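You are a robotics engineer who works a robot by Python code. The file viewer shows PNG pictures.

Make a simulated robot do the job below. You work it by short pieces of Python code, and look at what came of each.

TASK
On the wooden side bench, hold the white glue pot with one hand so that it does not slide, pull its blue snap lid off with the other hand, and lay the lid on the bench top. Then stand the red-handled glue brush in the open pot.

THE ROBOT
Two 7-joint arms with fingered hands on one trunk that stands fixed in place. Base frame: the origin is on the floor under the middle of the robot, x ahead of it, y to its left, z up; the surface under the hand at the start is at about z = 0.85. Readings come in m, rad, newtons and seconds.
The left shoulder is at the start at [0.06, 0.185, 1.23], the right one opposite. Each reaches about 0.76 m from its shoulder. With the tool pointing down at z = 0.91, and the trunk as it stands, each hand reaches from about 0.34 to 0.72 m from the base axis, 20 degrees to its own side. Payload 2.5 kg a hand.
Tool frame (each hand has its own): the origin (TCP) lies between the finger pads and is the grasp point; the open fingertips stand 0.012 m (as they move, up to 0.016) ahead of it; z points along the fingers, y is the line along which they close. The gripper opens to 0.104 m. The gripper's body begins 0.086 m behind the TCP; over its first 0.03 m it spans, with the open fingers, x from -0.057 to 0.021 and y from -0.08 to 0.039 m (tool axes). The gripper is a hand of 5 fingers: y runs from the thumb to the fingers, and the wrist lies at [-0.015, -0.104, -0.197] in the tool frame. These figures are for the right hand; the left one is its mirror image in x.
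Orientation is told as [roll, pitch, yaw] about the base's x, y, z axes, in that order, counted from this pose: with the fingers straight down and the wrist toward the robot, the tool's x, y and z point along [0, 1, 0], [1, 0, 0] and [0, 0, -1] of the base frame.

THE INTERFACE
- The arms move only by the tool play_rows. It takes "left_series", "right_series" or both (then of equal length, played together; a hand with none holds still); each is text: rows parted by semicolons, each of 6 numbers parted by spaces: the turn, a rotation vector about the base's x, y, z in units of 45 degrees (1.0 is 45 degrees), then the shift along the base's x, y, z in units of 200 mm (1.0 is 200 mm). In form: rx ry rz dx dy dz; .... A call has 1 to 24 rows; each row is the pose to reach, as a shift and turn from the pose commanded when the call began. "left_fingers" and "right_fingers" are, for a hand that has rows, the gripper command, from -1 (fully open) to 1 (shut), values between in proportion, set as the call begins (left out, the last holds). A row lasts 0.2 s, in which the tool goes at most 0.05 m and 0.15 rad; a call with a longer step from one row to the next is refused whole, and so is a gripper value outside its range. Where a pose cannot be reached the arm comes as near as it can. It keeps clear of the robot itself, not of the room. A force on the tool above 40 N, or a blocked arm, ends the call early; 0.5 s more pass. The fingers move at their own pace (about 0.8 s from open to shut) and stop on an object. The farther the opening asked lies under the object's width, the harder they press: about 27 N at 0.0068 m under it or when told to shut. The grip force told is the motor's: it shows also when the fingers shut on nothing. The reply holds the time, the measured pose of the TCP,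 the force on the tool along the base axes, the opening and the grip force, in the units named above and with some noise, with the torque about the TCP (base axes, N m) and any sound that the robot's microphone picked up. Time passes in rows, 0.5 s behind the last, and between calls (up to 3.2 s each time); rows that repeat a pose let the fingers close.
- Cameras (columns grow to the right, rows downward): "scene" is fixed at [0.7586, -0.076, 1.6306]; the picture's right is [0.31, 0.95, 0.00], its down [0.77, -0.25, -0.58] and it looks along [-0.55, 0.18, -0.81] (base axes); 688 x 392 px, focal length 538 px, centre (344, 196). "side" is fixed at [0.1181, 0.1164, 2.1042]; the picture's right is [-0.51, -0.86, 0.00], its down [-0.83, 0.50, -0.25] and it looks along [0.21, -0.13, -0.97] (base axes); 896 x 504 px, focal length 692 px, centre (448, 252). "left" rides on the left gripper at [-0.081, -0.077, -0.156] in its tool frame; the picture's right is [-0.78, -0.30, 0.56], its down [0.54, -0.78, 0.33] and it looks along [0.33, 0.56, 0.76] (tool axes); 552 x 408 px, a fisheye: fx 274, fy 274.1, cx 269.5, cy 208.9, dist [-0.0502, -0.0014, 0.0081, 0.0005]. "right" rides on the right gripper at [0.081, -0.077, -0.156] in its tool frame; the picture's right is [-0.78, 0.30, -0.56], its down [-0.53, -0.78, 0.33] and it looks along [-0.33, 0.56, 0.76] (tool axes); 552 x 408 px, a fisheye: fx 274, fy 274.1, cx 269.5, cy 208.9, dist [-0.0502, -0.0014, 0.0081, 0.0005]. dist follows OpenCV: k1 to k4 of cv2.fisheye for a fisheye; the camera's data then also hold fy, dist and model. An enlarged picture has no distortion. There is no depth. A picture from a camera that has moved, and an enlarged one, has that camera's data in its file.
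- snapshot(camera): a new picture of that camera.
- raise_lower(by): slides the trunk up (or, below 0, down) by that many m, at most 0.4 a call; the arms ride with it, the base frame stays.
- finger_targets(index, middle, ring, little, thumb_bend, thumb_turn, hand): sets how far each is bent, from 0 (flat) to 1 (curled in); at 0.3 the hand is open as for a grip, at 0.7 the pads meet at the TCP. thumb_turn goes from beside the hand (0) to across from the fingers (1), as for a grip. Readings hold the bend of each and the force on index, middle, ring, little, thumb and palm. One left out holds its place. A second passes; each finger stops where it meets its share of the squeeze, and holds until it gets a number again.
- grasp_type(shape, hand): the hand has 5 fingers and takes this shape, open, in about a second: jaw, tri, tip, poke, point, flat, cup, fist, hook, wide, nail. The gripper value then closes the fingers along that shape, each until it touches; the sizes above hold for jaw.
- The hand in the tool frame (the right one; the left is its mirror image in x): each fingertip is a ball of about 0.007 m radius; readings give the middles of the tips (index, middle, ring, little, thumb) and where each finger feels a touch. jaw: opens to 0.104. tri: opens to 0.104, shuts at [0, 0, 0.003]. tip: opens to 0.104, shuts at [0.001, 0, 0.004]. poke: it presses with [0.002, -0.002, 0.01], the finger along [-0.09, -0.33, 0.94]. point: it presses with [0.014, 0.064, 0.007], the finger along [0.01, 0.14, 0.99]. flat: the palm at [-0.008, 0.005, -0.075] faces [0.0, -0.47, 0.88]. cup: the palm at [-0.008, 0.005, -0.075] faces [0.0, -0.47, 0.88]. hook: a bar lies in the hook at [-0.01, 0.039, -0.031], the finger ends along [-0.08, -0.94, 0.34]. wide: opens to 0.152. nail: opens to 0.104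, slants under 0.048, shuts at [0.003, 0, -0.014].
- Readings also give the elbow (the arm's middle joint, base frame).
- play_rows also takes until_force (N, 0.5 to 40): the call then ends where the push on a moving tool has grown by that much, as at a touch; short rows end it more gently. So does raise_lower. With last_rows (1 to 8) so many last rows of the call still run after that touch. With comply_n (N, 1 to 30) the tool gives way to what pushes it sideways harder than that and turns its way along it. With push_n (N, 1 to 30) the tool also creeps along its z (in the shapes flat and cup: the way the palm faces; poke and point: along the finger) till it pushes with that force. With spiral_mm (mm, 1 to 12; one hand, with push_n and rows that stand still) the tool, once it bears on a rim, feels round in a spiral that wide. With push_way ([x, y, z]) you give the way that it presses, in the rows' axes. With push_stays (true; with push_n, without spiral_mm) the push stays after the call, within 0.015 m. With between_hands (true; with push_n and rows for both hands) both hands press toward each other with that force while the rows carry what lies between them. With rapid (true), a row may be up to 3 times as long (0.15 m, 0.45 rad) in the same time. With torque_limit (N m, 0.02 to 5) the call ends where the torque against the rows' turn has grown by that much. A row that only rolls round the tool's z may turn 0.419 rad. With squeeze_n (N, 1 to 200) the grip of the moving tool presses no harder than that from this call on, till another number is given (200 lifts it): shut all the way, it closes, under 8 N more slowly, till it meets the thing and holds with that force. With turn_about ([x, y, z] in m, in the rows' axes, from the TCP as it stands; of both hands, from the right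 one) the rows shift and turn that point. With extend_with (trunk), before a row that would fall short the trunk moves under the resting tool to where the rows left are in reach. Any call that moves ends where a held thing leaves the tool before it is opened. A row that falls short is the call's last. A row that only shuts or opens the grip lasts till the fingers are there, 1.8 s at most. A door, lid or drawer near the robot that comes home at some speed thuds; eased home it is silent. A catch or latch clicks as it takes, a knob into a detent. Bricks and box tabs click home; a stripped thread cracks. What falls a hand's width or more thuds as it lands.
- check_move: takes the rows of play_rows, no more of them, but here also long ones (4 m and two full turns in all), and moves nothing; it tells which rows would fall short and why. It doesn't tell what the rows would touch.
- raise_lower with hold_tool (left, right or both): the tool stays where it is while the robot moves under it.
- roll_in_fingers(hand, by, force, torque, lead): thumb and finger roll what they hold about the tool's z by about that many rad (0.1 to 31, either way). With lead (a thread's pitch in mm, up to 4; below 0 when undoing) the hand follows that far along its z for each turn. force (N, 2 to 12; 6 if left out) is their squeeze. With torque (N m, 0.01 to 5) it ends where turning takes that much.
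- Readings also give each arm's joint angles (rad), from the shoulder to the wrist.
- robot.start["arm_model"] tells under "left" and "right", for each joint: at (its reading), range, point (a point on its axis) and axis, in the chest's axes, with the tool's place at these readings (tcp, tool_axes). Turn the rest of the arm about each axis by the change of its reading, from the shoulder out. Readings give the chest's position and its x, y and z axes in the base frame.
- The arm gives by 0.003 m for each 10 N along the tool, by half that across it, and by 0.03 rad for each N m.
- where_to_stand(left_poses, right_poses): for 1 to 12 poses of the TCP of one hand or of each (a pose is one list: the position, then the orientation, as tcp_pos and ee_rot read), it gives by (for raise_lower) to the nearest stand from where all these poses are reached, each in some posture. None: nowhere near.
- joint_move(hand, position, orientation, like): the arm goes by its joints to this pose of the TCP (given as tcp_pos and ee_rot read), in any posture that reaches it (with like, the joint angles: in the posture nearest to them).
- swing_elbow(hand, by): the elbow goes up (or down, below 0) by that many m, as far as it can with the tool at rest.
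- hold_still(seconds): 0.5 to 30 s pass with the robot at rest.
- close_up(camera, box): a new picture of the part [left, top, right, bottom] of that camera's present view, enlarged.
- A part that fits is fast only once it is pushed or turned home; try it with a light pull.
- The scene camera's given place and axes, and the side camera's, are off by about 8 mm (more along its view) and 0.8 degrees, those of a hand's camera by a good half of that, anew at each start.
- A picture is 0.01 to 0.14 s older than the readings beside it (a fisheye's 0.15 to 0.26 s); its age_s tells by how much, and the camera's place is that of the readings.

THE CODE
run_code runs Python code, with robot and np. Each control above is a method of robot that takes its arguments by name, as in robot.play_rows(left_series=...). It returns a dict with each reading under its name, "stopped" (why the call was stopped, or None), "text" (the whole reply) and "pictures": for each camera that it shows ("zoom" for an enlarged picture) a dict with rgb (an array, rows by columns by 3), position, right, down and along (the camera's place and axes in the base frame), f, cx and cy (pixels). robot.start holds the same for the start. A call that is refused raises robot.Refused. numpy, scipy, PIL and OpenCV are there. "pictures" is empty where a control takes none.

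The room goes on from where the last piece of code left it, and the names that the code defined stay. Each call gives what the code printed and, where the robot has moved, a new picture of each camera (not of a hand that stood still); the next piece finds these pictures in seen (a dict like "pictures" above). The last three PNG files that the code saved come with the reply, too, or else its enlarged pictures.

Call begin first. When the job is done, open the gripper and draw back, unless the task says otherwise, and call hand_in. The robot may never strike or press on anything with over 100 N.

Request:
begin()

```text
The code runs in /workdir/runs/start0.
time_s: 0.0
left_tcp_pos: [0.4838, 0.1576, 1.1481]
left_ee_rot: [-0.001, 0.0, 0.001]
left_contact_force: [0.3, -1.0, -0.7]
left_ft_torque: [0.0, -0.03, 0.0]
left_finger_gap: 0.1034
left_grip_force: 0.0
left_shape: jaw
left_bend: [0.3, 0.3, 0.3, 0.3, 0.3, 0.97]
left_finger forces: [0.0, 0.1, 0.0, 0.1, 0.1, 0.0]
left_fingertips: [[-0.006, 0.058, 0.0028], [0.0109, 0.0593, 0.0038], [0.0281, 0.0604, 0.0001], [0.043, 0.0568, -0.0192], [-0.0003, -0.0589, 0.0013]]
left_joint angles: [1.26, 0.672, -0.707, 1.908, 0.93, -1.89, 0.806]
left_elbow: [0.2734, 0.3428, 1.1772]
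right_tcp_pos: [0.47, -0.2477, 1.1564]
right_ee_rot: [0.001, 0.001, 0.0]
right_contact_force: [-0.1, -0.4, 0.0]
right_ft_torque: [0.0, 0.0, -0.02]
right_finger_gap: 0.1034
right_grip_force: 0.0
right_shape: jaw
right_bend: [0.3, 0.3, 0.3, 0.3, 0.3, 0.97]
right_finger forces: [0.0, 0.0, 0.0, 0.0, 0.0, 0.0]
right_fingertips: [[0.006, 0.0579, 0.0026], [-0.0108, 0.0583, 0.0039], [-0.0281, 0.0591, -0.0001], [-0.0426, 0.057, -0.0189], [0.0004, -0.0592, 0.0023]]
right_joint angles: [1.332, 1.04, -0.784, 1.911, -1.96, 1.681, -2.463]
right_elbow: [0.2088, -0.4114, 1.2088]
trunk travel left (down, up): [-0.625, 0.315]
chest position: [0.0005, 0.0008, 1.2301]
chest axes: [[1.0, -0.0004, 0.0], [0.0004, 1.0, 0.0], [0.0, 0.0, 1.0]]
at 0 s; pictures: scene, right, left, side
```

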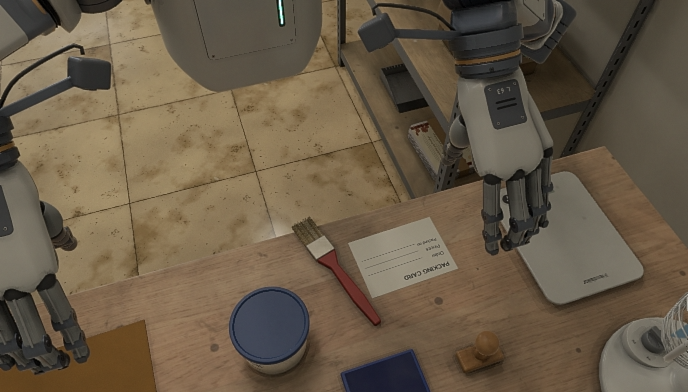

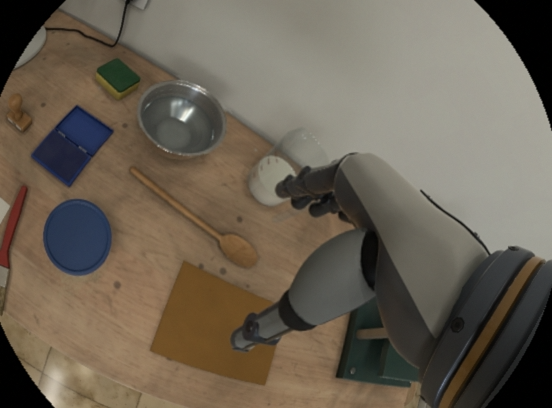

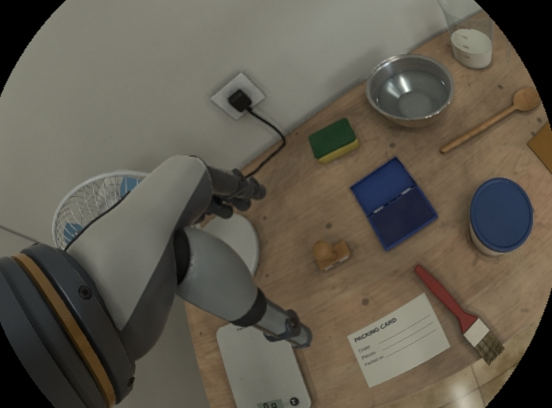

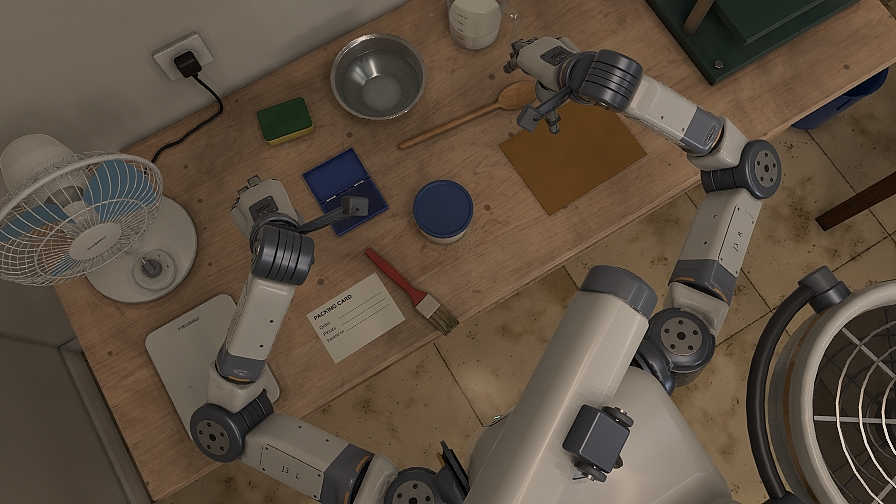

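```python
import numpy as np, cv2, json
from PIL import Image
print(robot.start.keys())
for k,v in robot.start['pictures'].items():
    print(k,{a:(b if a!='rgb' else b.shape) for a,b in v.items()})
print(robot.start['arm_model'])
z1=robot.close_up(camera='scene',box=[200,200,420,390])
z2=robot.close_up(camera='side',box=[340,160,500,345])
z3=robot.close_up(camera='left',box=[400,160,552,380])
for z in (z1,z2,z3):
    print({a:(b if a!='rgb' else b.shape) for a,b in z['pictures']['zoom'].items()})
```

```text
dict_keys(['stopped', 'text', 'time_s', 'left_tcp_pos', 'left_ee_rot', 'left_contact_force', 'left_ft_torque', 'left_finger_gap', 'left_grip_force', 'left_shape', 'left_bend', 'left_finger forces', 'left_fingertips', 'left_joint angles', 'left_elbow', 'right_tcp_pos', 'right_ee_rot', 'right_contact_force', 'right_ft_torque', 'right_finger_gap', 'right_grip_force', 'right_shape', 'right_bend', 'right_finger forces', 'right_fingertips', 'right_joint angles', 'right_elbow', 'trunk travel left (down, up)', 'chest position', 'chest axes', 'pictures', 'arm_model'])
scene {'position': array([ 0.7586, -0.076 ,  1.6306]), 'right': array([0.3125, 0.9499, 0.    ]), 'down': array([ 0.7736, -0.2545, -0.5803]), 'along': array([-0.5512,  0.1813, -0.8144]), 'f': 538.5, 'cx': 344.0, 'cy': 196.0, 'age_s': 0.094, 'rgb': (392, 688, 3)}
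right {'position': array([ 0.3924, -0.1667,  1.3125]), 'right': array([ 0.297 , -0.7762,  0.5562]), 'down': array([-0.777 , -0.5351, -0.3316]), 'along': array([ 0.5549, -0.3337, -0.7621]), 'f': 274.0, 'cx': 269.5, 'cy': 208.9, 'fy': 274.1, 'dist': array([-0.0502, -0.0014,  0.0081,  0.0005]), 'model': 'fisheye', 'age_s': 0.192, 'rgb': (408, 552, 3)}
left {'position': array([0.4045, 0.0793, 1.3041]), 'right': array([-0.2964, -0.7761, -0.5567]), 'down': array([-0.7763,  0.5353, -0.3331]), 'along': array([ 0.5565,  0.3335, -0.761 ]), 'f': 274.0, 'cx': 269.5, 'cy': 208.9, 'fy': 274.1, 'dist': array([-0.0502, -0.0014,  0.0081,  0.0005]), 'model': 'fisheye', 'age_s': 0.2, 'rgb': (408, 552, 3)}
side {'position': array([0.1181, 0.1164, 2.1042]), 'right': array([-0.5149, -0.8573,  0.    ]), 'down': array([-0.8299,  0.4985, -0.2505]), 'along': array([ 0.2147, -0.129 , -0.9681]), 'f': 692.4, 'cx': 448.0, 'cy': 252.0, 'age_s': 0.112, 'rgb': (504, 896, 3)}
{'left': {'at': [1.2603, 0.67143, -0.70651, 1.90764, 0.93009, -1.89019, 0.80652], 'range': [[-1.15192, 2.96706], [-0.40143, 2.56563], [-2.56563, 2.56563], [0.03491, 2.51327], [-2.86234, 2.86234], [-2.00713, 2.00713], [-3.00197, 3.00197]], 'point': [[0.06, 0.1262, 0.0], [0.06, 0.185, 0.0], [0.1204, 0.2354, -0.0194], [0.2736, 0.3428, -0.0526], [0.3197, 0.2942, 0.0006], [0.3791, 0.173, 0.1149], [0.4122, 0.173, 0.071]], 'axis': [[0.0, -1.0, 0.0], [0.3055, 0.0, 0.9522], [-0.7455, -0.6221, 0.2392], [0.2522, -0.5955, -0.7627], [-0.3359, 0.6853, -0.6462], [-0.5768, -0.692, -0.4341], [-0.6015, 0.0002, 0.7989]], 'slides': [False, False, False, False, False, False, False], 'tcp': [0.4835, 0.1579, -0.0824], 'tool_axes': [[0.0001, 1.0, -0.0002], [1.0, -0.0001, -0.0004], [-0.0004, -0.0002, -1.0]]}, 'right': {'at': [1.33151, 1.04022, -0.784, 1.91061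, -1.95948, 1.68023, -2.46196], 'range': [[-1.15192, 2.96706], [-0.40143, 2.56563], [-2.56563, 2.56563], [0.03491, 2.51327], [-2.86234, 2.86234], [-2.00713, 2.00713], [-3.00197, 3.00197]], 'point': [[0.06, -0.1262, 0.0], [0.06, -0.185, 0.0], [0.0998, -0.2549, -0.0097], [0.2079, -0.4107, -0.0215], [0.2682, -0.3727, 0.0258], [0.3658, -0.2623, 0.1235], [0.3989, -0.2623, 0.0796]], 'axis': [[0.0, -1.0, 0.0], [-0.237, 0.0, -0.9715], [0.4917, -0.8625, -0.12], [-0.426, -0.3584, 0.8307], [0.5521, 0.6244, 0.5525], [-0.5018, 0.7781, -0.3779], [0.6016, 0.0001, -0.7988]], 'slides': [False, False, False, False, False, False, False], 'tcp': [0.4702, -0.2472, -0.0738], 'tool_axes': [[0.0003, 1.0, 0.0003], [1.0, -0.0003, -0.0003], [-0.0003, 0.0003, -1.0]]}}
{'position': array([ 0.7586, -0.076 ,  1.6306]), 'right': array([0.3125, 0.9499, 0.    ]), 'down': array([ 0.7736, -0.2545, -0.5803]), 'along': array([-0.5512,  0.1813, -0.8144]), 'f': 1111.0, 'cx': 414.1, 'cy': -8.3, 'age_s': 0.094, 'rgb': (392, 688, 3)}
{'position': array([0.1181, 0.1164, 2.1042]), 'right': array([-0.5149, -0.8573,  0.    ]), 'down': array([-0.8299,  0.4985, -0.2505]), 'along': array([ 0.2147, -0.129 , -0.9681]), 'f': 1886.2, 'cx': 524.3, 'cy': 250.6, 'age_s': 0.112, 'rgb': (504, 896, 3)}
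{'position': array([0.4045, 0.0793, 1.3041]), 'right': array([-0.2964, -0.7761, -0.5567]), 'down': array([-0.7763,  0.5353, -0.3331]), 'along': array([ 0.5565,  0.3335, -0.761 ]), 'f': 222.8, 'cx': 74.1, 'cy': 74.1, 'age_s': 0.2, 'rgb': (552, 552, 3)}
at 0 s; pictures: 002_zoom.png, 003_zoom.png, 004_zoom.png
```

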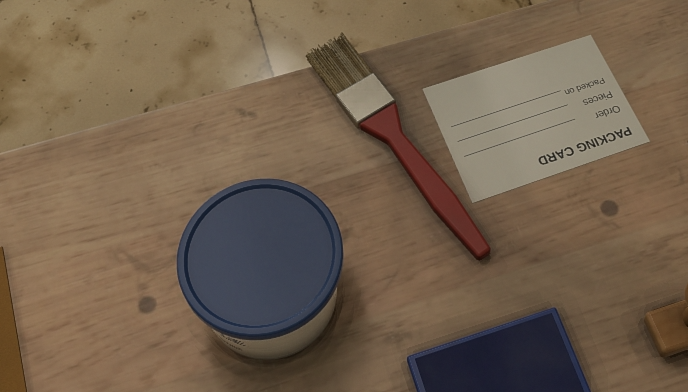

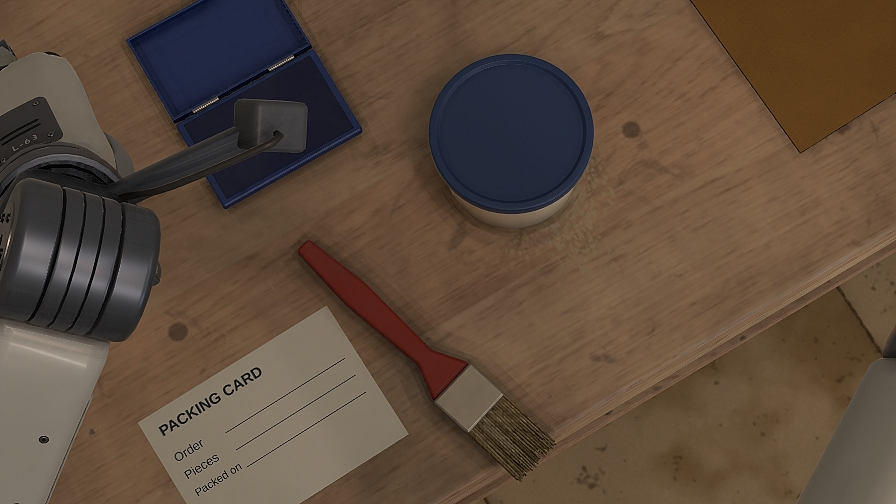

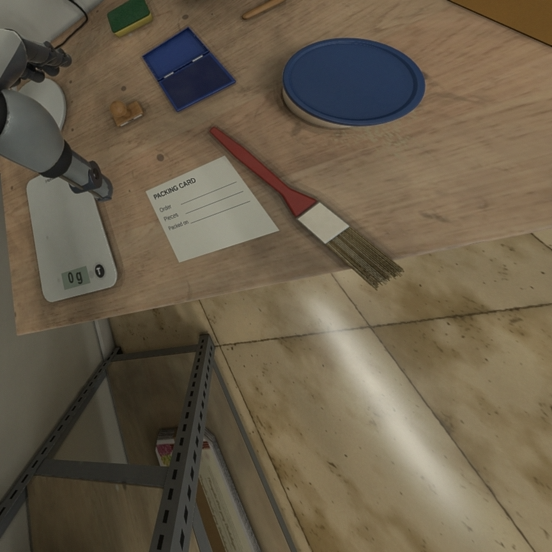

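```python
from scipy.spatial.transform import Rotation as Rot
from scipy.optimize import least_squares
def ray(p,u,v):
    if p.get('model')=='fisheye':
        K=np.array([[p['f'],0,p['cx']],[0,p['fy'],p['cy']],[0,0,1.]])
        xy=cv2.fisheye.undistortPoints(np.array([[[u,v]]],float),K,np.array(p['dist'],float))[0,0]
        x,y=xy
    else:
        x=(u-p['cx'])/p['f']; y=(v-p['cy'])/p['f']
    d=x*np.array(p['right'])+y*np.array(p['down'])+np.array(p['along'])
    return np.array(p['position']),d/np.linalg.norm(d)
def proj(p,P):
    P=np.atleast_2d(P)-np.array(p['position'])
    x=P@p['right'];y=P@p['down'];z=P@p['along']
    if p.get('model')=='fisheye':
        r=np.hypot(x,y);th=np.arctan2(r,z);k=p['dist']
        td=th*(1+k[0]*th**2+k[1]*th**4+k[2]*th**6+k[3]*th**8)
        return np.c_[p['cx']+p['f']*td*x/r,p['cy']+p['fy']*td*y/r]
    return np.c_[p['cx']+p['f']*x/z,p['cy']+p['f']*y/z]
def onz(p,u,v,z):
    o,d=ray(p,u,v); return o+d*(z-o[2])/d[2]
def tri(*obs):
    A=np.zeros((3,3));b=np.zeros(3);L=[]
    for p,u,v in obs:
        o,d=ray(p,u,v);M=np.eye(3)-np.outer(d,d);A+=M;b+=M@o;L.append((o,M))
    X=np.linalg.solve(A,b)
    return X,[round(float(np.linalg.norm(M@(X-o))),4) for o,M in L]
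np.set_printoptions(precision=4,suppress=True,linewidth=160)
S=robot.start['pictures']
a,b,c=[z['pictures']['zoom'] for z in (z1,z2,z3)]
print('lid c',tri((a,260,256),(b,511,132),(S['left'],501,213),(S['right'],77,236)))
print('lid c',tri((a,260,256),(b,511,132)))
print('lid c',tri((S['left'],501,213),(S['right'],77,236)))
print('card1',tri((a,473,203),(b,327,306),(c,224,156)))
print('card2',tri((a,423,88),(b,408,435),(c,279,231)))
print('card3',tri((a,650,141),(b,138,422),(c,146,190)))
print('knot',tri((a,609,208),(b,178,332),(c,160,157)))
print('knot2',tri((a,147,304),(b,631,130),(S['right'],117,285)))
print('handle end',tri((a,484,254),(b,305,245),(c,212,128)))
print('ferrule',tri((a,366,98),(b,469,398),(c,323,222)))
print('bristle',tri((a,326,43),(b,538,462),(c,391,279)))
for (u,v) in [(177,258),(343,250),(262,179),(258,335)]:
    print(onz(a,u,v,0.93))
for (u,v) in [(429,132),(594,132),(511,54),(511,211)]:
    print(onz(b,u,v,0.93))
z4=robot.close_up(camera='scene',box=[215,275,330,390])
z5=robot.close_up(camera='side',box=[400,170,490,255])
z6=robot.close_up(camera='scene',box=[280,205,400,335])
```

```text
lid c (array([ 0.4533, -0.0796,  0.9182]), [0.0049, 0.0042, 0.0014, 0.0012])
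lid c (array([ 0.4536, -0.0798,  0.9203]), [0.0045, 0.0045])
lid c (array([ 0.4534, -0.0793,  0.9156]), [0.0009, 0.0009])
card1 (array([0.4312, 0.082 , 0.8477]), [0.0029, 0.003, 0.0007])
card2 (array([0.3256, 0.0782, 0.8513]), [0.0039, 0.0038, 0.0001])
card3 (array([0.4271, 0.2294, 0.8503]), [0.0015, 0.0033, 0.0028])
knot (array([0.4679, 0.1774, 0.8483]), [0.002, 0.0031, 0.0013])
knot2 (array([ 0.4321, -0.1657,  0.8473]), [0.0053, 0.0057, 0.0007])
handle end (array([0.4748, 0.0736, 0.8551]), [0.0022, 0.0031, 0.0009])
ferrule (array([0.3247, 0.0304, 0.86  ]), [0.0039, 0.0044, 0.0006])
bristle (array([0.2651, 0.0135, 0.8598]), [0.0034, 0.0038, 0.0012])
[ 0.4408 -0.1366  0.93  ]
[ 0.4698 -0.0307  0.93  ]
[ 0.4026 -0.0696  0.93  ]
[ 0.5076 -0.0977  0.93  ]
[ 0.4792 -0.0279  0.93  ]
[ 0.4237 -0.1204  0.93  ]
[ 0.4981 -0.1016  0.93  ]
[ 0.4056 -0.0463  0.93  ]
at 0 s; pictures: 005_zoom.png, 006_zoom.png, 007_zoom.png
```

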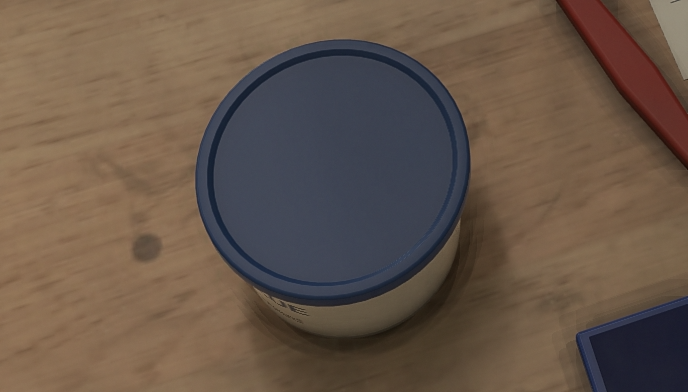

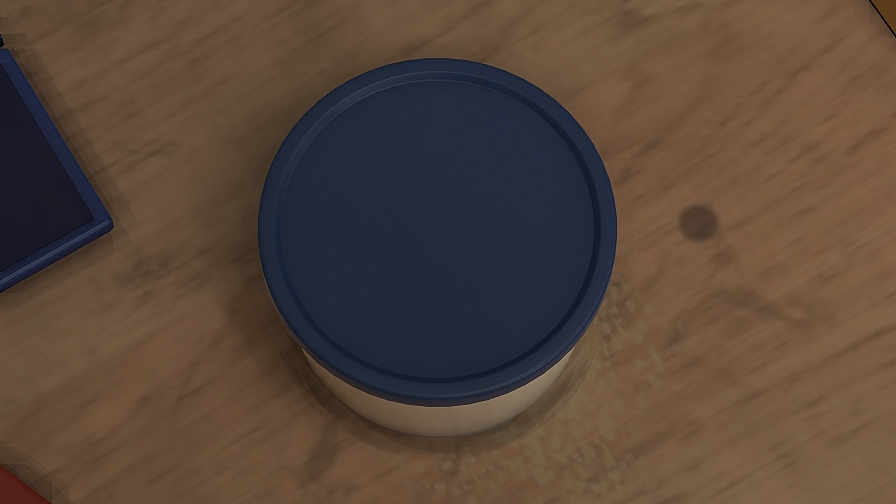

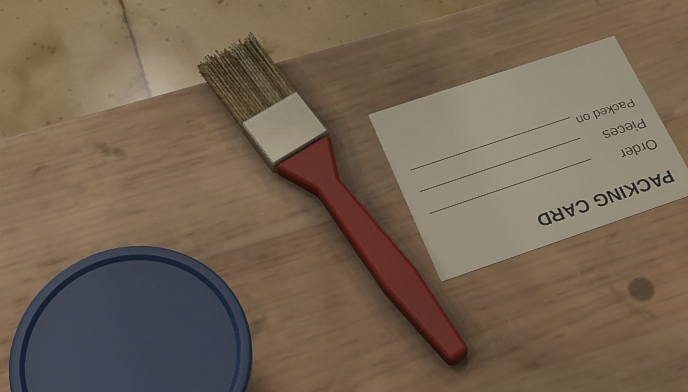

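```python
R0=np.array([[0,1,0],[1,0,0],[0,0,-1.]]).T
def RR(r,p,y,deg=True): return Rot.from_euler('xyz',[r,p,y],degrees=deg).as_matrix()@R0
def rpy(R): return Rot.from_matrix(R@R0.T).as_euler('xyz')
last=robot.start
cmd={h:[np.array(last[h+'_tcp_pos'],float),RR(*last[h+'_ee_rot'],deg=False)] for h in('left','right')}
def meas(h,r=None):
    r=r or last
    return [np.array(r[h+'_tcp_pos'],float),RR(*r[h+'_ee_rot'],deg=False)]
def sync(h): cmd[h]=meas(h)
def rowsfor(h,way,step=0.03,rstep=0.12,hold=0,n=None):
    p0,Rc=cmd[h]; pa,Ra=p0,Rc; out=[]
    for (pb,Rb) in way:
        pb=np.array(pb,float); Rb=Ra if Rb is None else Rb
        rv=Rot.from_matrix(Rb@Ra.T).as_rotvec()
        k=n or max(1,int(np.ceil(max(np.linalg.norm(pb-pa)/step,np.linalg.norm(rv)/rstep)-1e-6)))
        for i in range(1,k+1):
            t=i/k;p=pa+(pb-pa)*t;R=Rot.from_rotvec(rv*t).as_matrix()@Ra
            out.append(np.r_[Rot.from_matrix(R@Rc.T).as_rotvec()/(np.pi/4),(p-p0)/0.2])
        pa,Ra=pb,Rb
    out+= [out[-1]]*hold
    return out,[pa,Ra]
def txt(rows): return '; '.join(' '.join('%.5f'%x for x in r) for r in rows)
def show(r,hands=('left','right')):
    print('t',r.get('time_s'),'stopped:',r.get('stopped'))
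    for h in hands:
        if h+'_tcp_pos' in r:
            print(' ',h,'pos',r[h+'_tcp_pos'],'rot',np.round(np.degrees(r[h+'_ee_rot']),1),'F',r[h+'_contact_force'],'T',r[h+'_ft_torque'],'gap',r[h+'_finger_gap'],'grip',r[h+'_grip_force'],'ff',r.get(h+'_finger forces'))
    for line in r['text'].split('\n'):
        if not line.startswith(('left_','right_','time_s','trunk travel','chest')): print('   >',line)
def upd(r):
    global last
    last={**last,**r}; return r
def move(h,pos,R=None,fingers=None,step=0.03,rstep=0.12,hold=0,quiet=False,**kw):
    rows,end=rowsfor(h,[(pos,R)],step,rstep,hold)
    assert len(rows)<=24,len(rows)
    a={h+'_series':txt(rows)}
    if fingers is not None: a[h+'_fingers']=fingers
    r=upd(robot.play_rows(**a,**kw))
    if r['stopped'] or 'comply_n' in kw or 'push_n' in kw: sync(h)
    else:
        cmd[h]=end
        if np.linalg.norm(meas(h)[0]-end[0])>0.006: print('!! off target',meas(h)[0]-end[0])
    if not quiet: show(r,(h,))
    return r
def chk(h,way,**kw):
    rows,end=rowsfor(h,way,**kw)
    print(robot.check_move(**{h+'_series':txt(rows)})['text'])
C=np.array([0.4534,-0.0795])
print('spoon',onz(S['side'],400,147,0.855),onz(S['side'],515,97,0.86),onz(S['right'],132,170,0.855),onz(S['right'],240,250,0.86))
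print('inkpad',[onz(b,*q,0.86) for q in [(362,130),(227,208),(313,48),(175,120)]])
print('brown',[onz(S['side'],*q,0.85) for q in [(500,145),(550,214),(647,154)]])
print('edge',[onz(S['side'],*q,0.85) for q in [(152,500),(460,322),(700,180)]])
Rh=RR(65,0,-10)
chk('right',[([0.43,-0.22,1.0],Rh),([0.44,-0.17,0.90],Rh),([0.453,-0.08,0.89],Rh)],step=0.04,rstep=0.14)
chk('left',[([0.453,-0.08,1.05],RR(0,0,-10)),([0.453,-0.08,0.91],RR(0,0,-10))],step=0.04)
chk('left',[([0.453,-0.08,1.05],RR(0,0,-45)),([0.453,-0.08,0.91],RR(0,0,-45))],step=0.04)
```

```text
spoon [ 0.6234 -0.0786  0.855 ] [ 0.5965 -0.325   0.86  ] [ 0.6213 -0.0826  0.855 ] [ 0.602  -0.3379  0.86  ]
inkpad [array([0.5259, 0.0026, 0.86  ]), array([0.5248, 0.1098, 0.86  ]), array([0.596, 0.002, 0.86 ]), array([0.599 , 0.1102, 0.86  ])]
brown [array([ 0.5287, -0.2485,  0.85  ]), array([ 0.3604, -0.2551,  0.85  ]), array([ 0.3658, -0.4833,  0.85  ])]
edge [array([0.2812, 0.6097, 0.85  ]), array([ 0.272 , -0.0016,  0.85  ]), array([ 0.2693, -0.5398,  0.85  ])]
right hand would fall short: row 12 (row 12: joint 7 at its end (1 is at the shoulder); short by 0.014 m and 0.017 rad; another posture of the arm reaches the last pose; with extend_with the robot looks for a place from which the rows are in reach)
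right fingertips at the last pose, as now bent (base frame): [[0.511, -0.084, 0.894], [0.511, -0.091, 0.878], [0.509, -0.101, 0.864], [0.503, -0.124, 0.859], [0.395, -0.067, 0.889]]
every row is in reach
left fingertips at the last pose, as now bent (base frame): [[0.509, -0.096, 0.906], [0.513, -0.079, 0.905], [0.517, -0.063, 0.91], [0.516, -0.047, 0.929], [0.395, -0.069, 0.908]]
every row is in reach
left fingertips at the last pose, as now bent (base frame): [[0.489, -0.125, 0.906], [0.502, -0.114, 0.905], [0.515, -0.102, 0.91], [0.523, -0.09, 0.929], [0.411, -0.038, 0.908]]
at 0 s; pictures: scene, side
```

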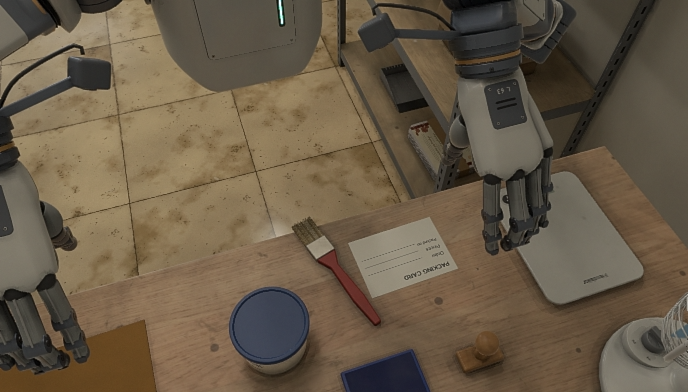

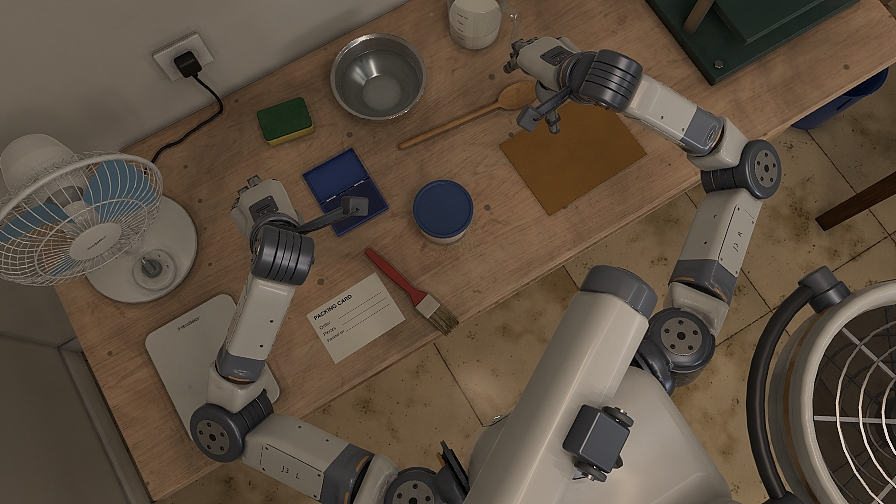

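```python
AM=robot.start['arm_model']
def fk(h,q,chest=None,pts=False):
    m=AM[h];chest=np.array(last['chest position']) if chest is None else chest
    R=np.eye(3);t=np.zeros(3);P=[]
    for i in range(7):
        ax=np.array(m['axis'][i]);pt=np.array(m['point'][i])
        P.append(R@pt+t+chest)
        Ri=Rot.from_rotvec(ax/np.linalg.norm(ax)*(q[i]-m['at'][i])).as_matrix()
        t=R@(pt-Ri@pt)+t;R=R@Ri
    p=R@np.array(m['tcp'])+t+chest;Rt=R@np.array(m['tool_axes']).T
    return (p,Rt,P) if pts else (p,Rt)
def ik(h,p,R,q0,chest=None,w=0.003):
    rg=np.array(AM[h]['range']);q0=np.clip(q0,rg[:,0]+.02,rg[:,1]-.02)
    def f(q):
        pp,Rr=fk(h,q,chest)
        return np.r_[pp-p,0.3*Rot.from_matrix(Rr@R.T).as_rotvec(),w*(q-q0)]
    s=least_squares(f,q0,bounds=(rg[:,0],rg[:,1]))
    return s.x,np.linalg.norm(s.fun[:6])
for roll,yaw in [(65,-10),(65,10),(70,0),(70,20),(70,-30)]:
  for q0 in ([1.33,1.04,-.78,1.91,-1.96,1.68,-2.46],[0.6,0.5,-.5,1.7,0.5,-0.5,0.5],[0.6,0.5,-.5,1.7,-0.5,0.5,0.0]):
    q,e=ik('right',np.r_[C,0.89],RR(roll,0,yaw),np.array(q0))
    P=fk('right',q,pts=True)[2]
    print(roll,yaw,np.round(q,2),round(e,4),'elbow',P[3],'wrist',P[5])
for roll,yaw in [(0,-45),(-15,-20),(-15,0)]:
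    q,e=ik('left',np.r_[C,0.915],RR(roll,0,yaw),np.array(last['left_joint angles']))
    P=fk('left',q,pts=True)[2]
    print('L',roll,yaw,np.round(q,2),round(e,4),'elbow',P[3],'wrist',P[5])
```

```text
65 -10 [ 0.33  0.92 -0.98  1.71 -1.86 -0.02 -2.3 ] 0.0002 elbow [ 0.1288 -0.3881  1.0656] wrist [ 0.3184 -0.2436  0.9599]
65 -10 [-0.04  0.54 -0.3   1.71  1.39 -0.46  0.33] 0.0001 elbow [ 0.0706 -0.3169  0.9944] wrist [ 0.3184 -0.2436  0.9598]
65 -10 [ 0.01  0.65 -0.43  1.71  1.45 -0.34  0.38] 0.0003 elbow [ 0.0814 -0.3401  1.0098] wrist [ 0.3183 -0.2435  0.9599]
65 10 [ 1.12  0.88 -1.96  1.4  -2.57 -0.52 -1.28] 0.0003 elbow [ 0.2251 -0.3802  1.1418] wrist [ 0.3824 -0.2798  0.9598]
65 10 [ 0.17  0.37 -0.09  1.4   1.56 -1.05 -0.1 ] 0.0001 elbow [ 0.1232 -0.2793  0.9845] wrist [ 0.3827 -0.2799  0.9598]
65 10 [ 0.87  0.91 -1.57  1.4   0.09  0.47  2.2 ] 0.0002 elbow [ 0.1995 -0.3847  1.1128] wrist [ 0.3826 -0.28    0.9596]
70 0 [ 0.86  0.94 -1.67  1.5  -2.38 -0.42 -1.5 ] 0.0003 elbow [ 0.1919 -0.3901  1.1135] wrist [ 0.3487 -0.2699  0.9434]
70 0 [ 0.04  0.31 -0.04  1.5   1.57 -0.9  -0.05] 0.0001 elbow [ 0.0901 -0.2668  0.974 ] wrist [ 0.349  -0.27    0.9434]
70 0 [ 0.65  0.93 -1.36  1.5   0.36  0.35  1.93] 0.0002 elbow [ 0.1705 -0.3891  1.0915] wrist [ 0.3488 -0.27    0.9433]
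70 20 [ 0.25  0.45 -0.21  1.47 -1.57  1.11 -3.  ] 0.0595 elbow [ 0.1401 -0.2987  0.9981] wrist [ 0.3992 -0.2696  0.9983]
70 20 [ 0.34  0.29 -0.03  1.1   1.6  -1.33 -0.27] 0.0001 elbow [ 0.1666 -0.2616  0.9934] wrist [ 0.4204 -0.2942  0.9434]
70 20 [ 0.8   0.77 -1.38  1.1  -0.21  0.83  2.41] 0.0001 elbow [ 0.2125 -0.3571  1.0877] wrist [ 0.4203 -0.2943  0.9433]
70 -30 [ 0.43  0.9  -1.31  1.83 -0.99 -0.64 -3.  ] 0.0003 elbow [ 0.1404 -0.384   1.0659] wrist [ 0.2678 -0.1925  0.9431]
70 -30 [-0.25  0.25 -0.18  1.84  0.7  -0.28  0.83] 0.0 elbow [ 0.0145 -0.2477  0.971 ] wrist [ 0.2677 -0.1923  0.9433]
70 -30 [-0.24  0.32 -0.24  1.84  0.53 -0.24  1.06] 0.0001 elbow [ 0.0192 -0.2646  0.9749] wrist [ 0.2677 -0.1923  0.9433]
L 0 -45 [ 0.9   0.25 -1.16  1.62  0.68 -1.18  0.4 ] 0.0001 elbow [0.2741 0.2349 1.0711] wrist [0.3901 0.005  1.1123]
L -15 -20 [ 0.78  0.27 -1.07  1.69  0.53 -1.2   0.88] 0.0001 elbow [0.2536 0.2411 1.0486] wrist [0.3777 0.0179 1.1017]
L -15 0 [ 0.77  0.2  -1.14  1.73  0.27 -1.41  1.3 ] 0.0001 elbow [0.2537 0.2219 1.0439] wrist [ 0.349  -0.0139  1.1017]
at 0 s; pictures: none, as the robot has not moved
```

```python
q,e=ik('right',np.array([0.45,-0.24,1.08]),RR(65,0,0),np.array([0.4,0.8,-0.7,1.9,1.5,-0.6,0.3]));print(q,e)
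r=upd(robot.joint_move(hand='right',position=[0.45,-0.24,1.08],orientation=list(np.radians([65,0,0])),like=[float(x) for x in q]))
cmd['right']=[np.array([0.45,-0.24,1.08]),RR(65,0,0)]
show(r);print(r['right_joint angles'],r['right_elbow'],r['chest position'])
r=upd(robot.grasp_type(shape='wide',hand='right'));show(r,('right',));print(r['right_fingertips'],r['right_bend'])
```

```text
[ 0.0729  1.0466  0.1187  1.6894  2.032  -1.0029  0.2752] 7.684739178649216e-05
t 5.6 stopped: None
  left pos [0.4838, 0.1575, 1.1481] rot [-0.1  0.   0.1] F [0.2, -0.3, 0.2] T [0.02, -0.01, 0.02] gap 0.1034 grip 0.1 ff [0.0, 0.0, 0.0, 0.0, 0.0, 0.0]
  right pos [0.4495, -0.2398, 1.0806] rot [65.2  0.   0.1] F [0.9, -0.7, 0.0] T [0.01, 0.02, -0.01] gap 0.1037 grip 0.1 ff [0.1, 0.0, 0.0, 0.1, 0.0, 0.0]
[0.07, 1.058, 0.113, 1.693, 2.044, -0.991, 0.272] [0.088, -0.4227, 1.1023] [-0.001, -0.0015, 1.2296]
t 6.5 stopped: None
  right pos [0.4496, -0.2396, 1.0804] rot [65.1 -0.1  0.1] F [0.7, 0.6, -0.4] T [0.02, -0.01, 0.0] gap 0.1498 grip 0.0 ff [0.1, 0.0, 0.1, 0.0, 0.0, 0.1]
[[0.006, 0.082, -0.0142], [-0.0106, 0.0818, -0.0118], [-0.028, 0.0821, -0.015], [-0.0447, 0.0745, -0.0347], [-0.0003, -0.083, -0.0138]] [0.15, 0.17, 0.14, 0.02, 0.0, 1.0]
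at 7 s; pictures: scene, right, side
```

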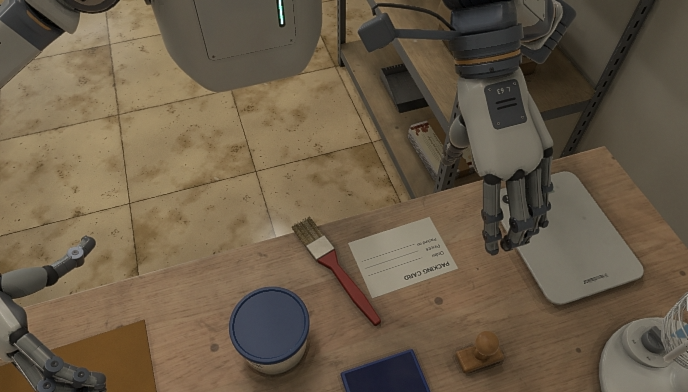

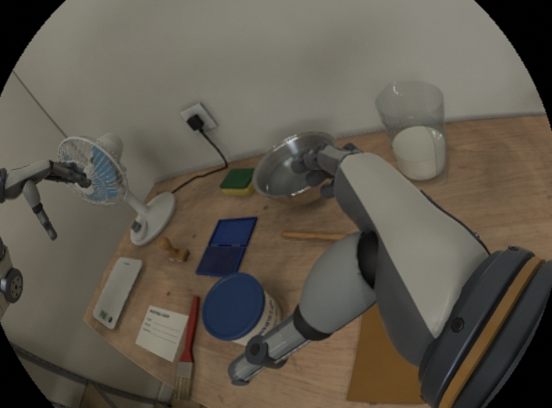

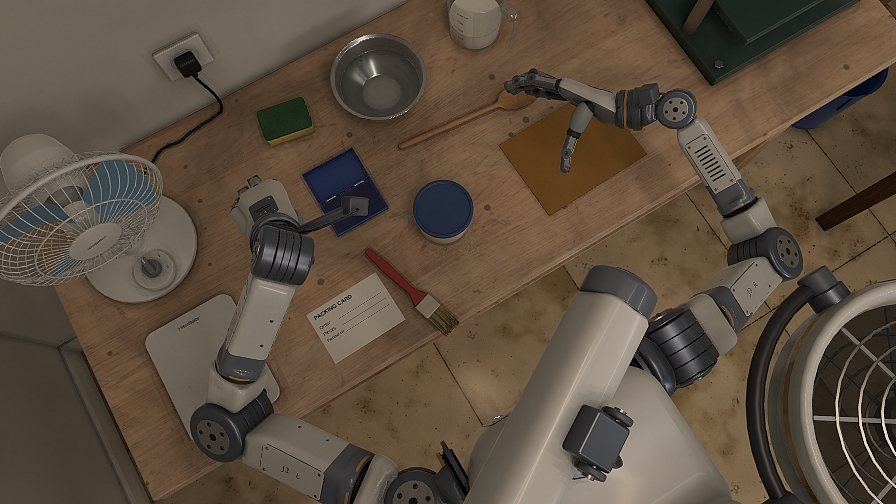

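```python
p1=seen['right']
r=move('right',[0.453,-0.23,0.915],RR(68,0,0),step=0.025,hold=2)
print(r['right_joint angles'],r['right_elbow'],r['chest position'])
p2=robot.snapshot(camera='right')['pictures']['right']
uv=proj(p2,[C[0],C[1],0.89])[0];print(uv)
z=robot.close_up(camera='right',box=[int(uv[0]-65),int(uv[1]-65),int(uv[0]+65),int(uv[1]+65)]);zr=z['pictures']['zoom']
print({a:(b if a!='rgb' else b.shape) for a,b in zr.items()})
```

```text
t 8.5 stopped: None
  right pos [0.4544, -0.2293, 0.915] rot [68.  -0.2  0.1] F [0.5, -0.3, 0.1] T [-0.04, 0.0, -0.01] gap 0.1511 grip 0.0 ff [0.0, 0.0, 0.0, 0.1, 0.0, 0.1]
   > right joints allow a turn about the tool's z of: [2.269, -0.698]
[0.103, 0.698, -0.012, 1.267, 2.002, -1.059, -0.229] [0.098, -0.3581, 1.0254] [-0.001, -0.0015, 1.2296]
[172.6748 268.0442]
{'position': array([ 0.3774, -0.3433,  1.0482]), 'right': array([ 0.2984, -0.8072, -0.5092]), 'down': array([-0.7764,  0.1049, -0.6215]), 'along': array([ 0.5551,  0.5809, -0.5954]), 'f': 851.4, 'cx': 653.3, 'cy': 37.0, 'age_s': 0.183, 'rgb': (552, 552, 3)}
at 9 s; pictures: scene, right, side, 017_zoom.png
```

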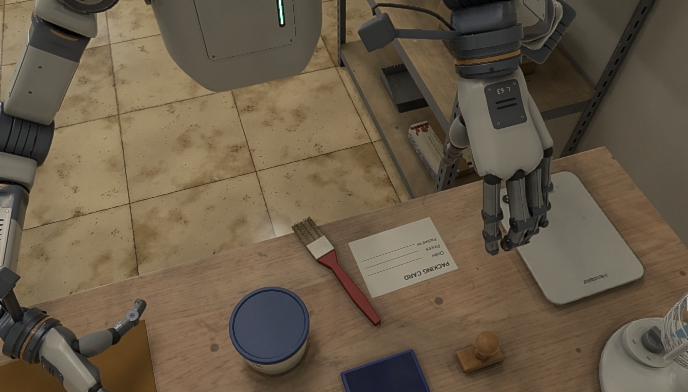

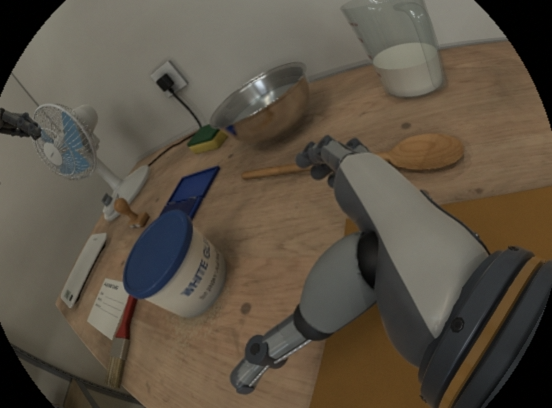

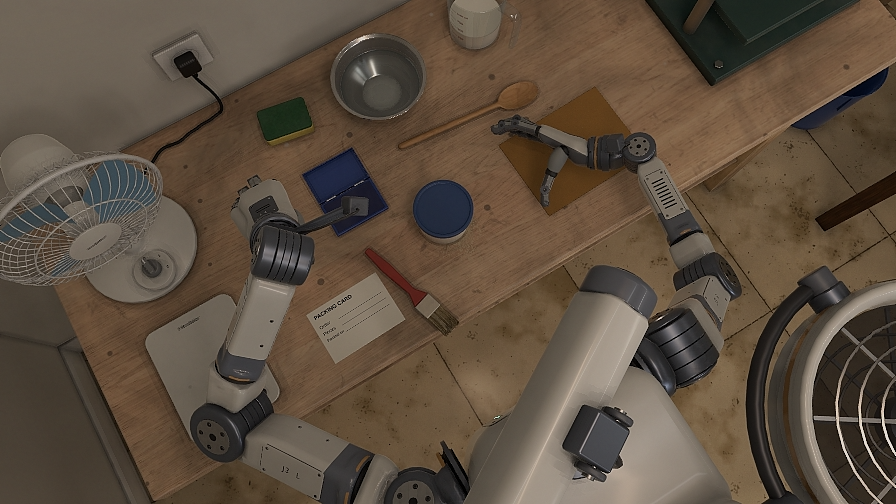

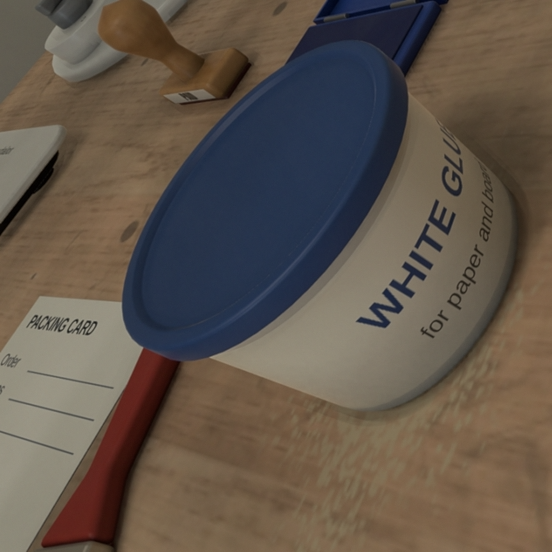

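```python
def bluecontour(p,seed,n=80):
    im=p['rgb'].astype(float);im=cv2.GaussianBlur(im,(0,0),1.0)
    m=((im[...,2]-im[...,0])/(im.sum(2)+1)>0.02).astype(np.uint8)
    m=cv2.morphologyEx(m,cv2.MORPH_CLOSE,np.ones((5,5),np.uint8))
    nl,lab=cv2.connectedComponents(m);m=(lab==lab[seed[1],seed[0]]).astype(np.uint8)
    cs=cv2.findContours(m,cv2.RETR_EXTERNAL,cv2.CHAIN_APPROX_NONE)[0];cc=max(cs,key=len)[:,0]
    return cc[::max(1,len(cc)//n)].astype(float)
def cyl_res(p,uvs,c,rad,z0,z1):
    out=[]
    for u,v in uvs:
        o,d=ray(p,u,v)
        zs=np.linspace(z0,z1,7);P=o+np.outer((zs-o[2])/d[2],d)
        out.append(np.min(np.hypot(P[:,0]-c[0],P[:,1]-c[1]))-rad)
    return np.array(out)
A4=z4['pictures']['zoom'];A5=z5['pictures']['zoom']
cz=bluecontour(zr,(250,200));cz=cz[cz[:,1]>90]
views=[(A4,bluecontour(A4,(330,170))),(A5,bluecontour(A5,(440,230))),(zr,cz),(c,bluecontour(c,(350,80))),(S['right'],bluecontour(S['right'],(77,236))),(p1,bluecontour(p1,(232,305)))]
def f(x):
    o=[]
    for i,(p,uv) in enumerate(views):
        off=x[5+2*i:7+2*i]
        o.append(cyl_res(p,uv,x[:2]+off,x[2],x[3],x[4])/0.001)
        o.append(off/(0.008 if i<2 else 0.002)*3)
    return np.concatenate(o)
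s=least_squares(f,np.r_[C,0.055,0.908,0.92,np.zeros(12)],loss='soft_l1',x_scale=0.001);print(s.x,np.std(s.fun))
cc=s.x[:2]+s.x[9:11]
base=[(360,411),(420,397),(470,352),(505,290),(517,230)]
for zz in (0.845,0.85,0.855):print(zz,[round(float(np.linalg.norm(onz(zr,u,v,zz)[:2]-cc)),4) for u,v in base])
for u,v in [(213,356),(270,379),(335,404),(410,94),(460,140),(500,185)]:
    o,d=ray(zr,u,v);t=np.dot(cc-o[:2],d[:2])/np.dot(d[:2],d[:2]);P=o+t*d;print((u,v),'r',np.linalg.norm(P[:2]-cc).round(4),'z',P[2].round(4))
```

```text
[ 0.4527 -0.0787  0.0533  0.9188  0.9275  0.0008 -0.0052  0.0004  0.0039  0.0005 -0.0077 -0.0009  0.0015 -0.0018 -0.0014  0.032   0.009 ] 17.80439385314652
0.845 [0.0441, 0.039, 0.0364, 0.0359, 0.0397]
0.85 [0.0441, 0.0428, 0.0419, 0.0412, 0.0425]
0.855 [0.0451, 0.0471, 0.0475, 0.0466, 0.0459]
(213, 356) r 0.0484 z 0.9056
(270, 379) r 0.0472 z 0.8846
(335, 404) r 0.0454 z 0.8581
(410, 94) r 0.0492 z 0.9074
(460, 140) r 0.0484 z 0.8803
(500, 185) r 0.0454 z 0.8536
at 9 s; pictures: none, as the robot has not moved
```

```python
for i,(p,uv) in enumerate(views): print(i,uv.min(0),uv.max(0))
views=[views[i] for i in (0,1,2,3,4)]
def f(x):
    o=[]
    for i,(p,uv) in enumerate(views):
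        off=x[5+2*i:7+2*i]
        o.append(cyl_res(p,uv,x[:2]+off,x[2],x[3],x[4])/0.001)
        o.append(off/(0.008 if i<2 else 0.002)*3)
    return np.concatenate(o)
s=least_squares(f,np.r_[C,0.055,0.908,0.92,np.zeros(10)],loss='cauchy',x_scale=0.001);print(s.x,np.std(s.fun))
def circ(c,r,z,n=72):
    t=np.linspace(0,2*np.pi,n);return np.c_[c[0]+r*np.cos(t),c[1]+r*np.sin(t),np.full(n,z)]
def draw(p,curves,name,pts=()):
    im=np.ascontiguousarray(p['rgb'].copy())
    for P in curves: cv2.polylines(im,[np.round(proj(p,P)*8).astype(np.int32)],False,(255,255,0),1,cv2.LINE_AA,3)
    for u,v in pts: cv2.circle(im,(int(u),int(v)),2,(255,0,0),-1)
    Image.fromarray(im).save(name)
cc=s.x[:2]+s.x[9:11]
draw(zr,[circ(cc,s.x[2],s.x[3]),circ(cc,s.x[2],s.x[4]),circ(cc,0.045,0.85)],'o1.png',cz)
for zz in (0.845,0.85,0.855):print(zz,[round(float(np.linalg.norm(onz(zr,u,v,zz)[:2]-cc)),4) for u,v in base])
for u,v in [(213,356),(270,379),(335,404),(410,94),(460,140),(500,185)]:
    o,d=ray(zr,u,v);t=np.dot(cc-o[:2],d[:2])/np.dot(d[:2],d[:2]);P=o+t*d;print((u,v),'r',np.linalg.norm(P[:2]-cc).round(4),'z',P[2].round(4))
print('card corner',tri((zr,39,297),(a,650,141),(b,138,422),(c,146,190)), onz(zr,39,297,0.85))
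print('knot',tri((zr,129,231),(c,160,157)))
```

```text
0 [196.  40.] [469. 303.]
1 [258.  59.] [616. 403.]
2 [122.  98.] [406. 359.]
3 [283.  38.] [424. 125.]
4 [ 44. 199.] [110. 274.]
5 [196. 217.] [264. 339.]
[ 0.4521 -0.079   0.0536  0.9126  0.9225 -0.0009 -0.0048  0.0025  0.0032  0.0029  0.0034  0.0001 -0.0001 -0.0004  0.    ] 0.8450546066278065
0.845 [0.0451, 0.0464, 0.0469, 0.0466, 0.0473]
0.85 [0.0467, 0.0509, 0.0525, 0.052, 0.0509]
0.855 [0.0491, 0.0558, 0.0582, 0.0575, 0.055]
(213, 356) r 0.049 z 0.8996
(270, 379) r 0.0478 z 0.8778
(335, 404) r 0.0459 z 0.8501
(410, 94) r 0.0526 z 0.9018
(460, 140) r 0.0517 z 0.8736
(500, 185) r 0.0486 z 0.8458
card corner (array([0.4269, 0.2298, 0.8484]), [0.0006, 0.002, 0.0032, 0.0027]) [0.4261 0.2238 0.85  ]
knot (array([0.4685, 0.1759, 0.8486]), [0.0005, 0.0005])
at 9 s; pictures: o1.png
```

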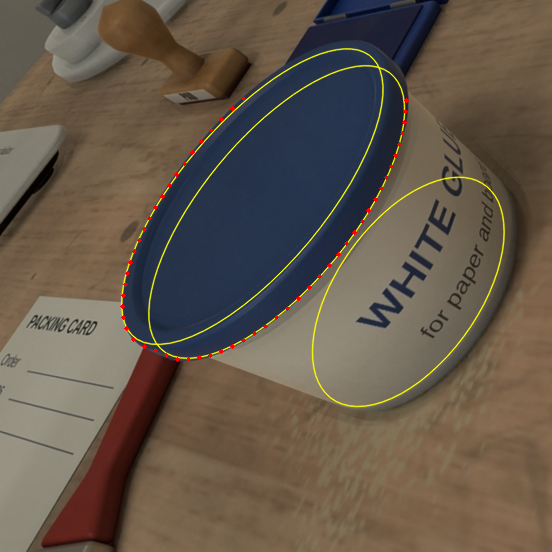

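```python
C=np.array([0.454,-0.078])
Rh=RR(60,0,0)
r=move('right',[0.453,-0.18,0.892],Rh,step=0.02,hold=1)
r=move('right',[0.453,-0.10,0.890],Rh,step=0.01,until_force=3)
def tips(h,r=None):
    r=r or last;p,R=meas(h,r);return p+np.array(r[h+'_fingertips'])@R.T
print(tips('right'))
z=robot.close_up(camera='scene',box=[170,260,340,392])
z=robot.close_up(camera='side',box=[400,140,560,270])
```

```text
t 9.5 stopped: None
  right pos [0.4534, -0.1795, 0.892] rot [60.  -0.1 -0.1] F [-0.2, -1.0, 0.9] T [0.02, 0.05, 0.0] gap 0.1511 grip 0.1 ff [0.0, 0.1, 0.1, 0.0, 0.0, 0.0]
   > right joints allow a turn about the tool's z of: [2.618, -1.047]
t 13.1 stopped: None
  right pos [0.4532, -0.0998, 0.891] rot [60.3 -0.2 -0.2] F [0.7, 1.0, 0.0] T [0.03, 0.01, 0.0] gap 0.1511 grip 0.1 ff [0.0, 0.1, 0.0, 0.0, 0.0, 0.1]
   > right joints allow a turn about the tool's z of: [0.0, -1.396]
[[ 0.5351 -0.1094  0.9036]
 [ 0.5364 -0.1169  0.8883]
 [ 0.5368 -0.1285  0.8754]
 [ 0.5308 -0.154   0.8701]
 [ 0.3704 -0.1129  0.8988]]
at 13 s; pictures: scene, right, side, 021_zoom.png, 022_zoom.png
```

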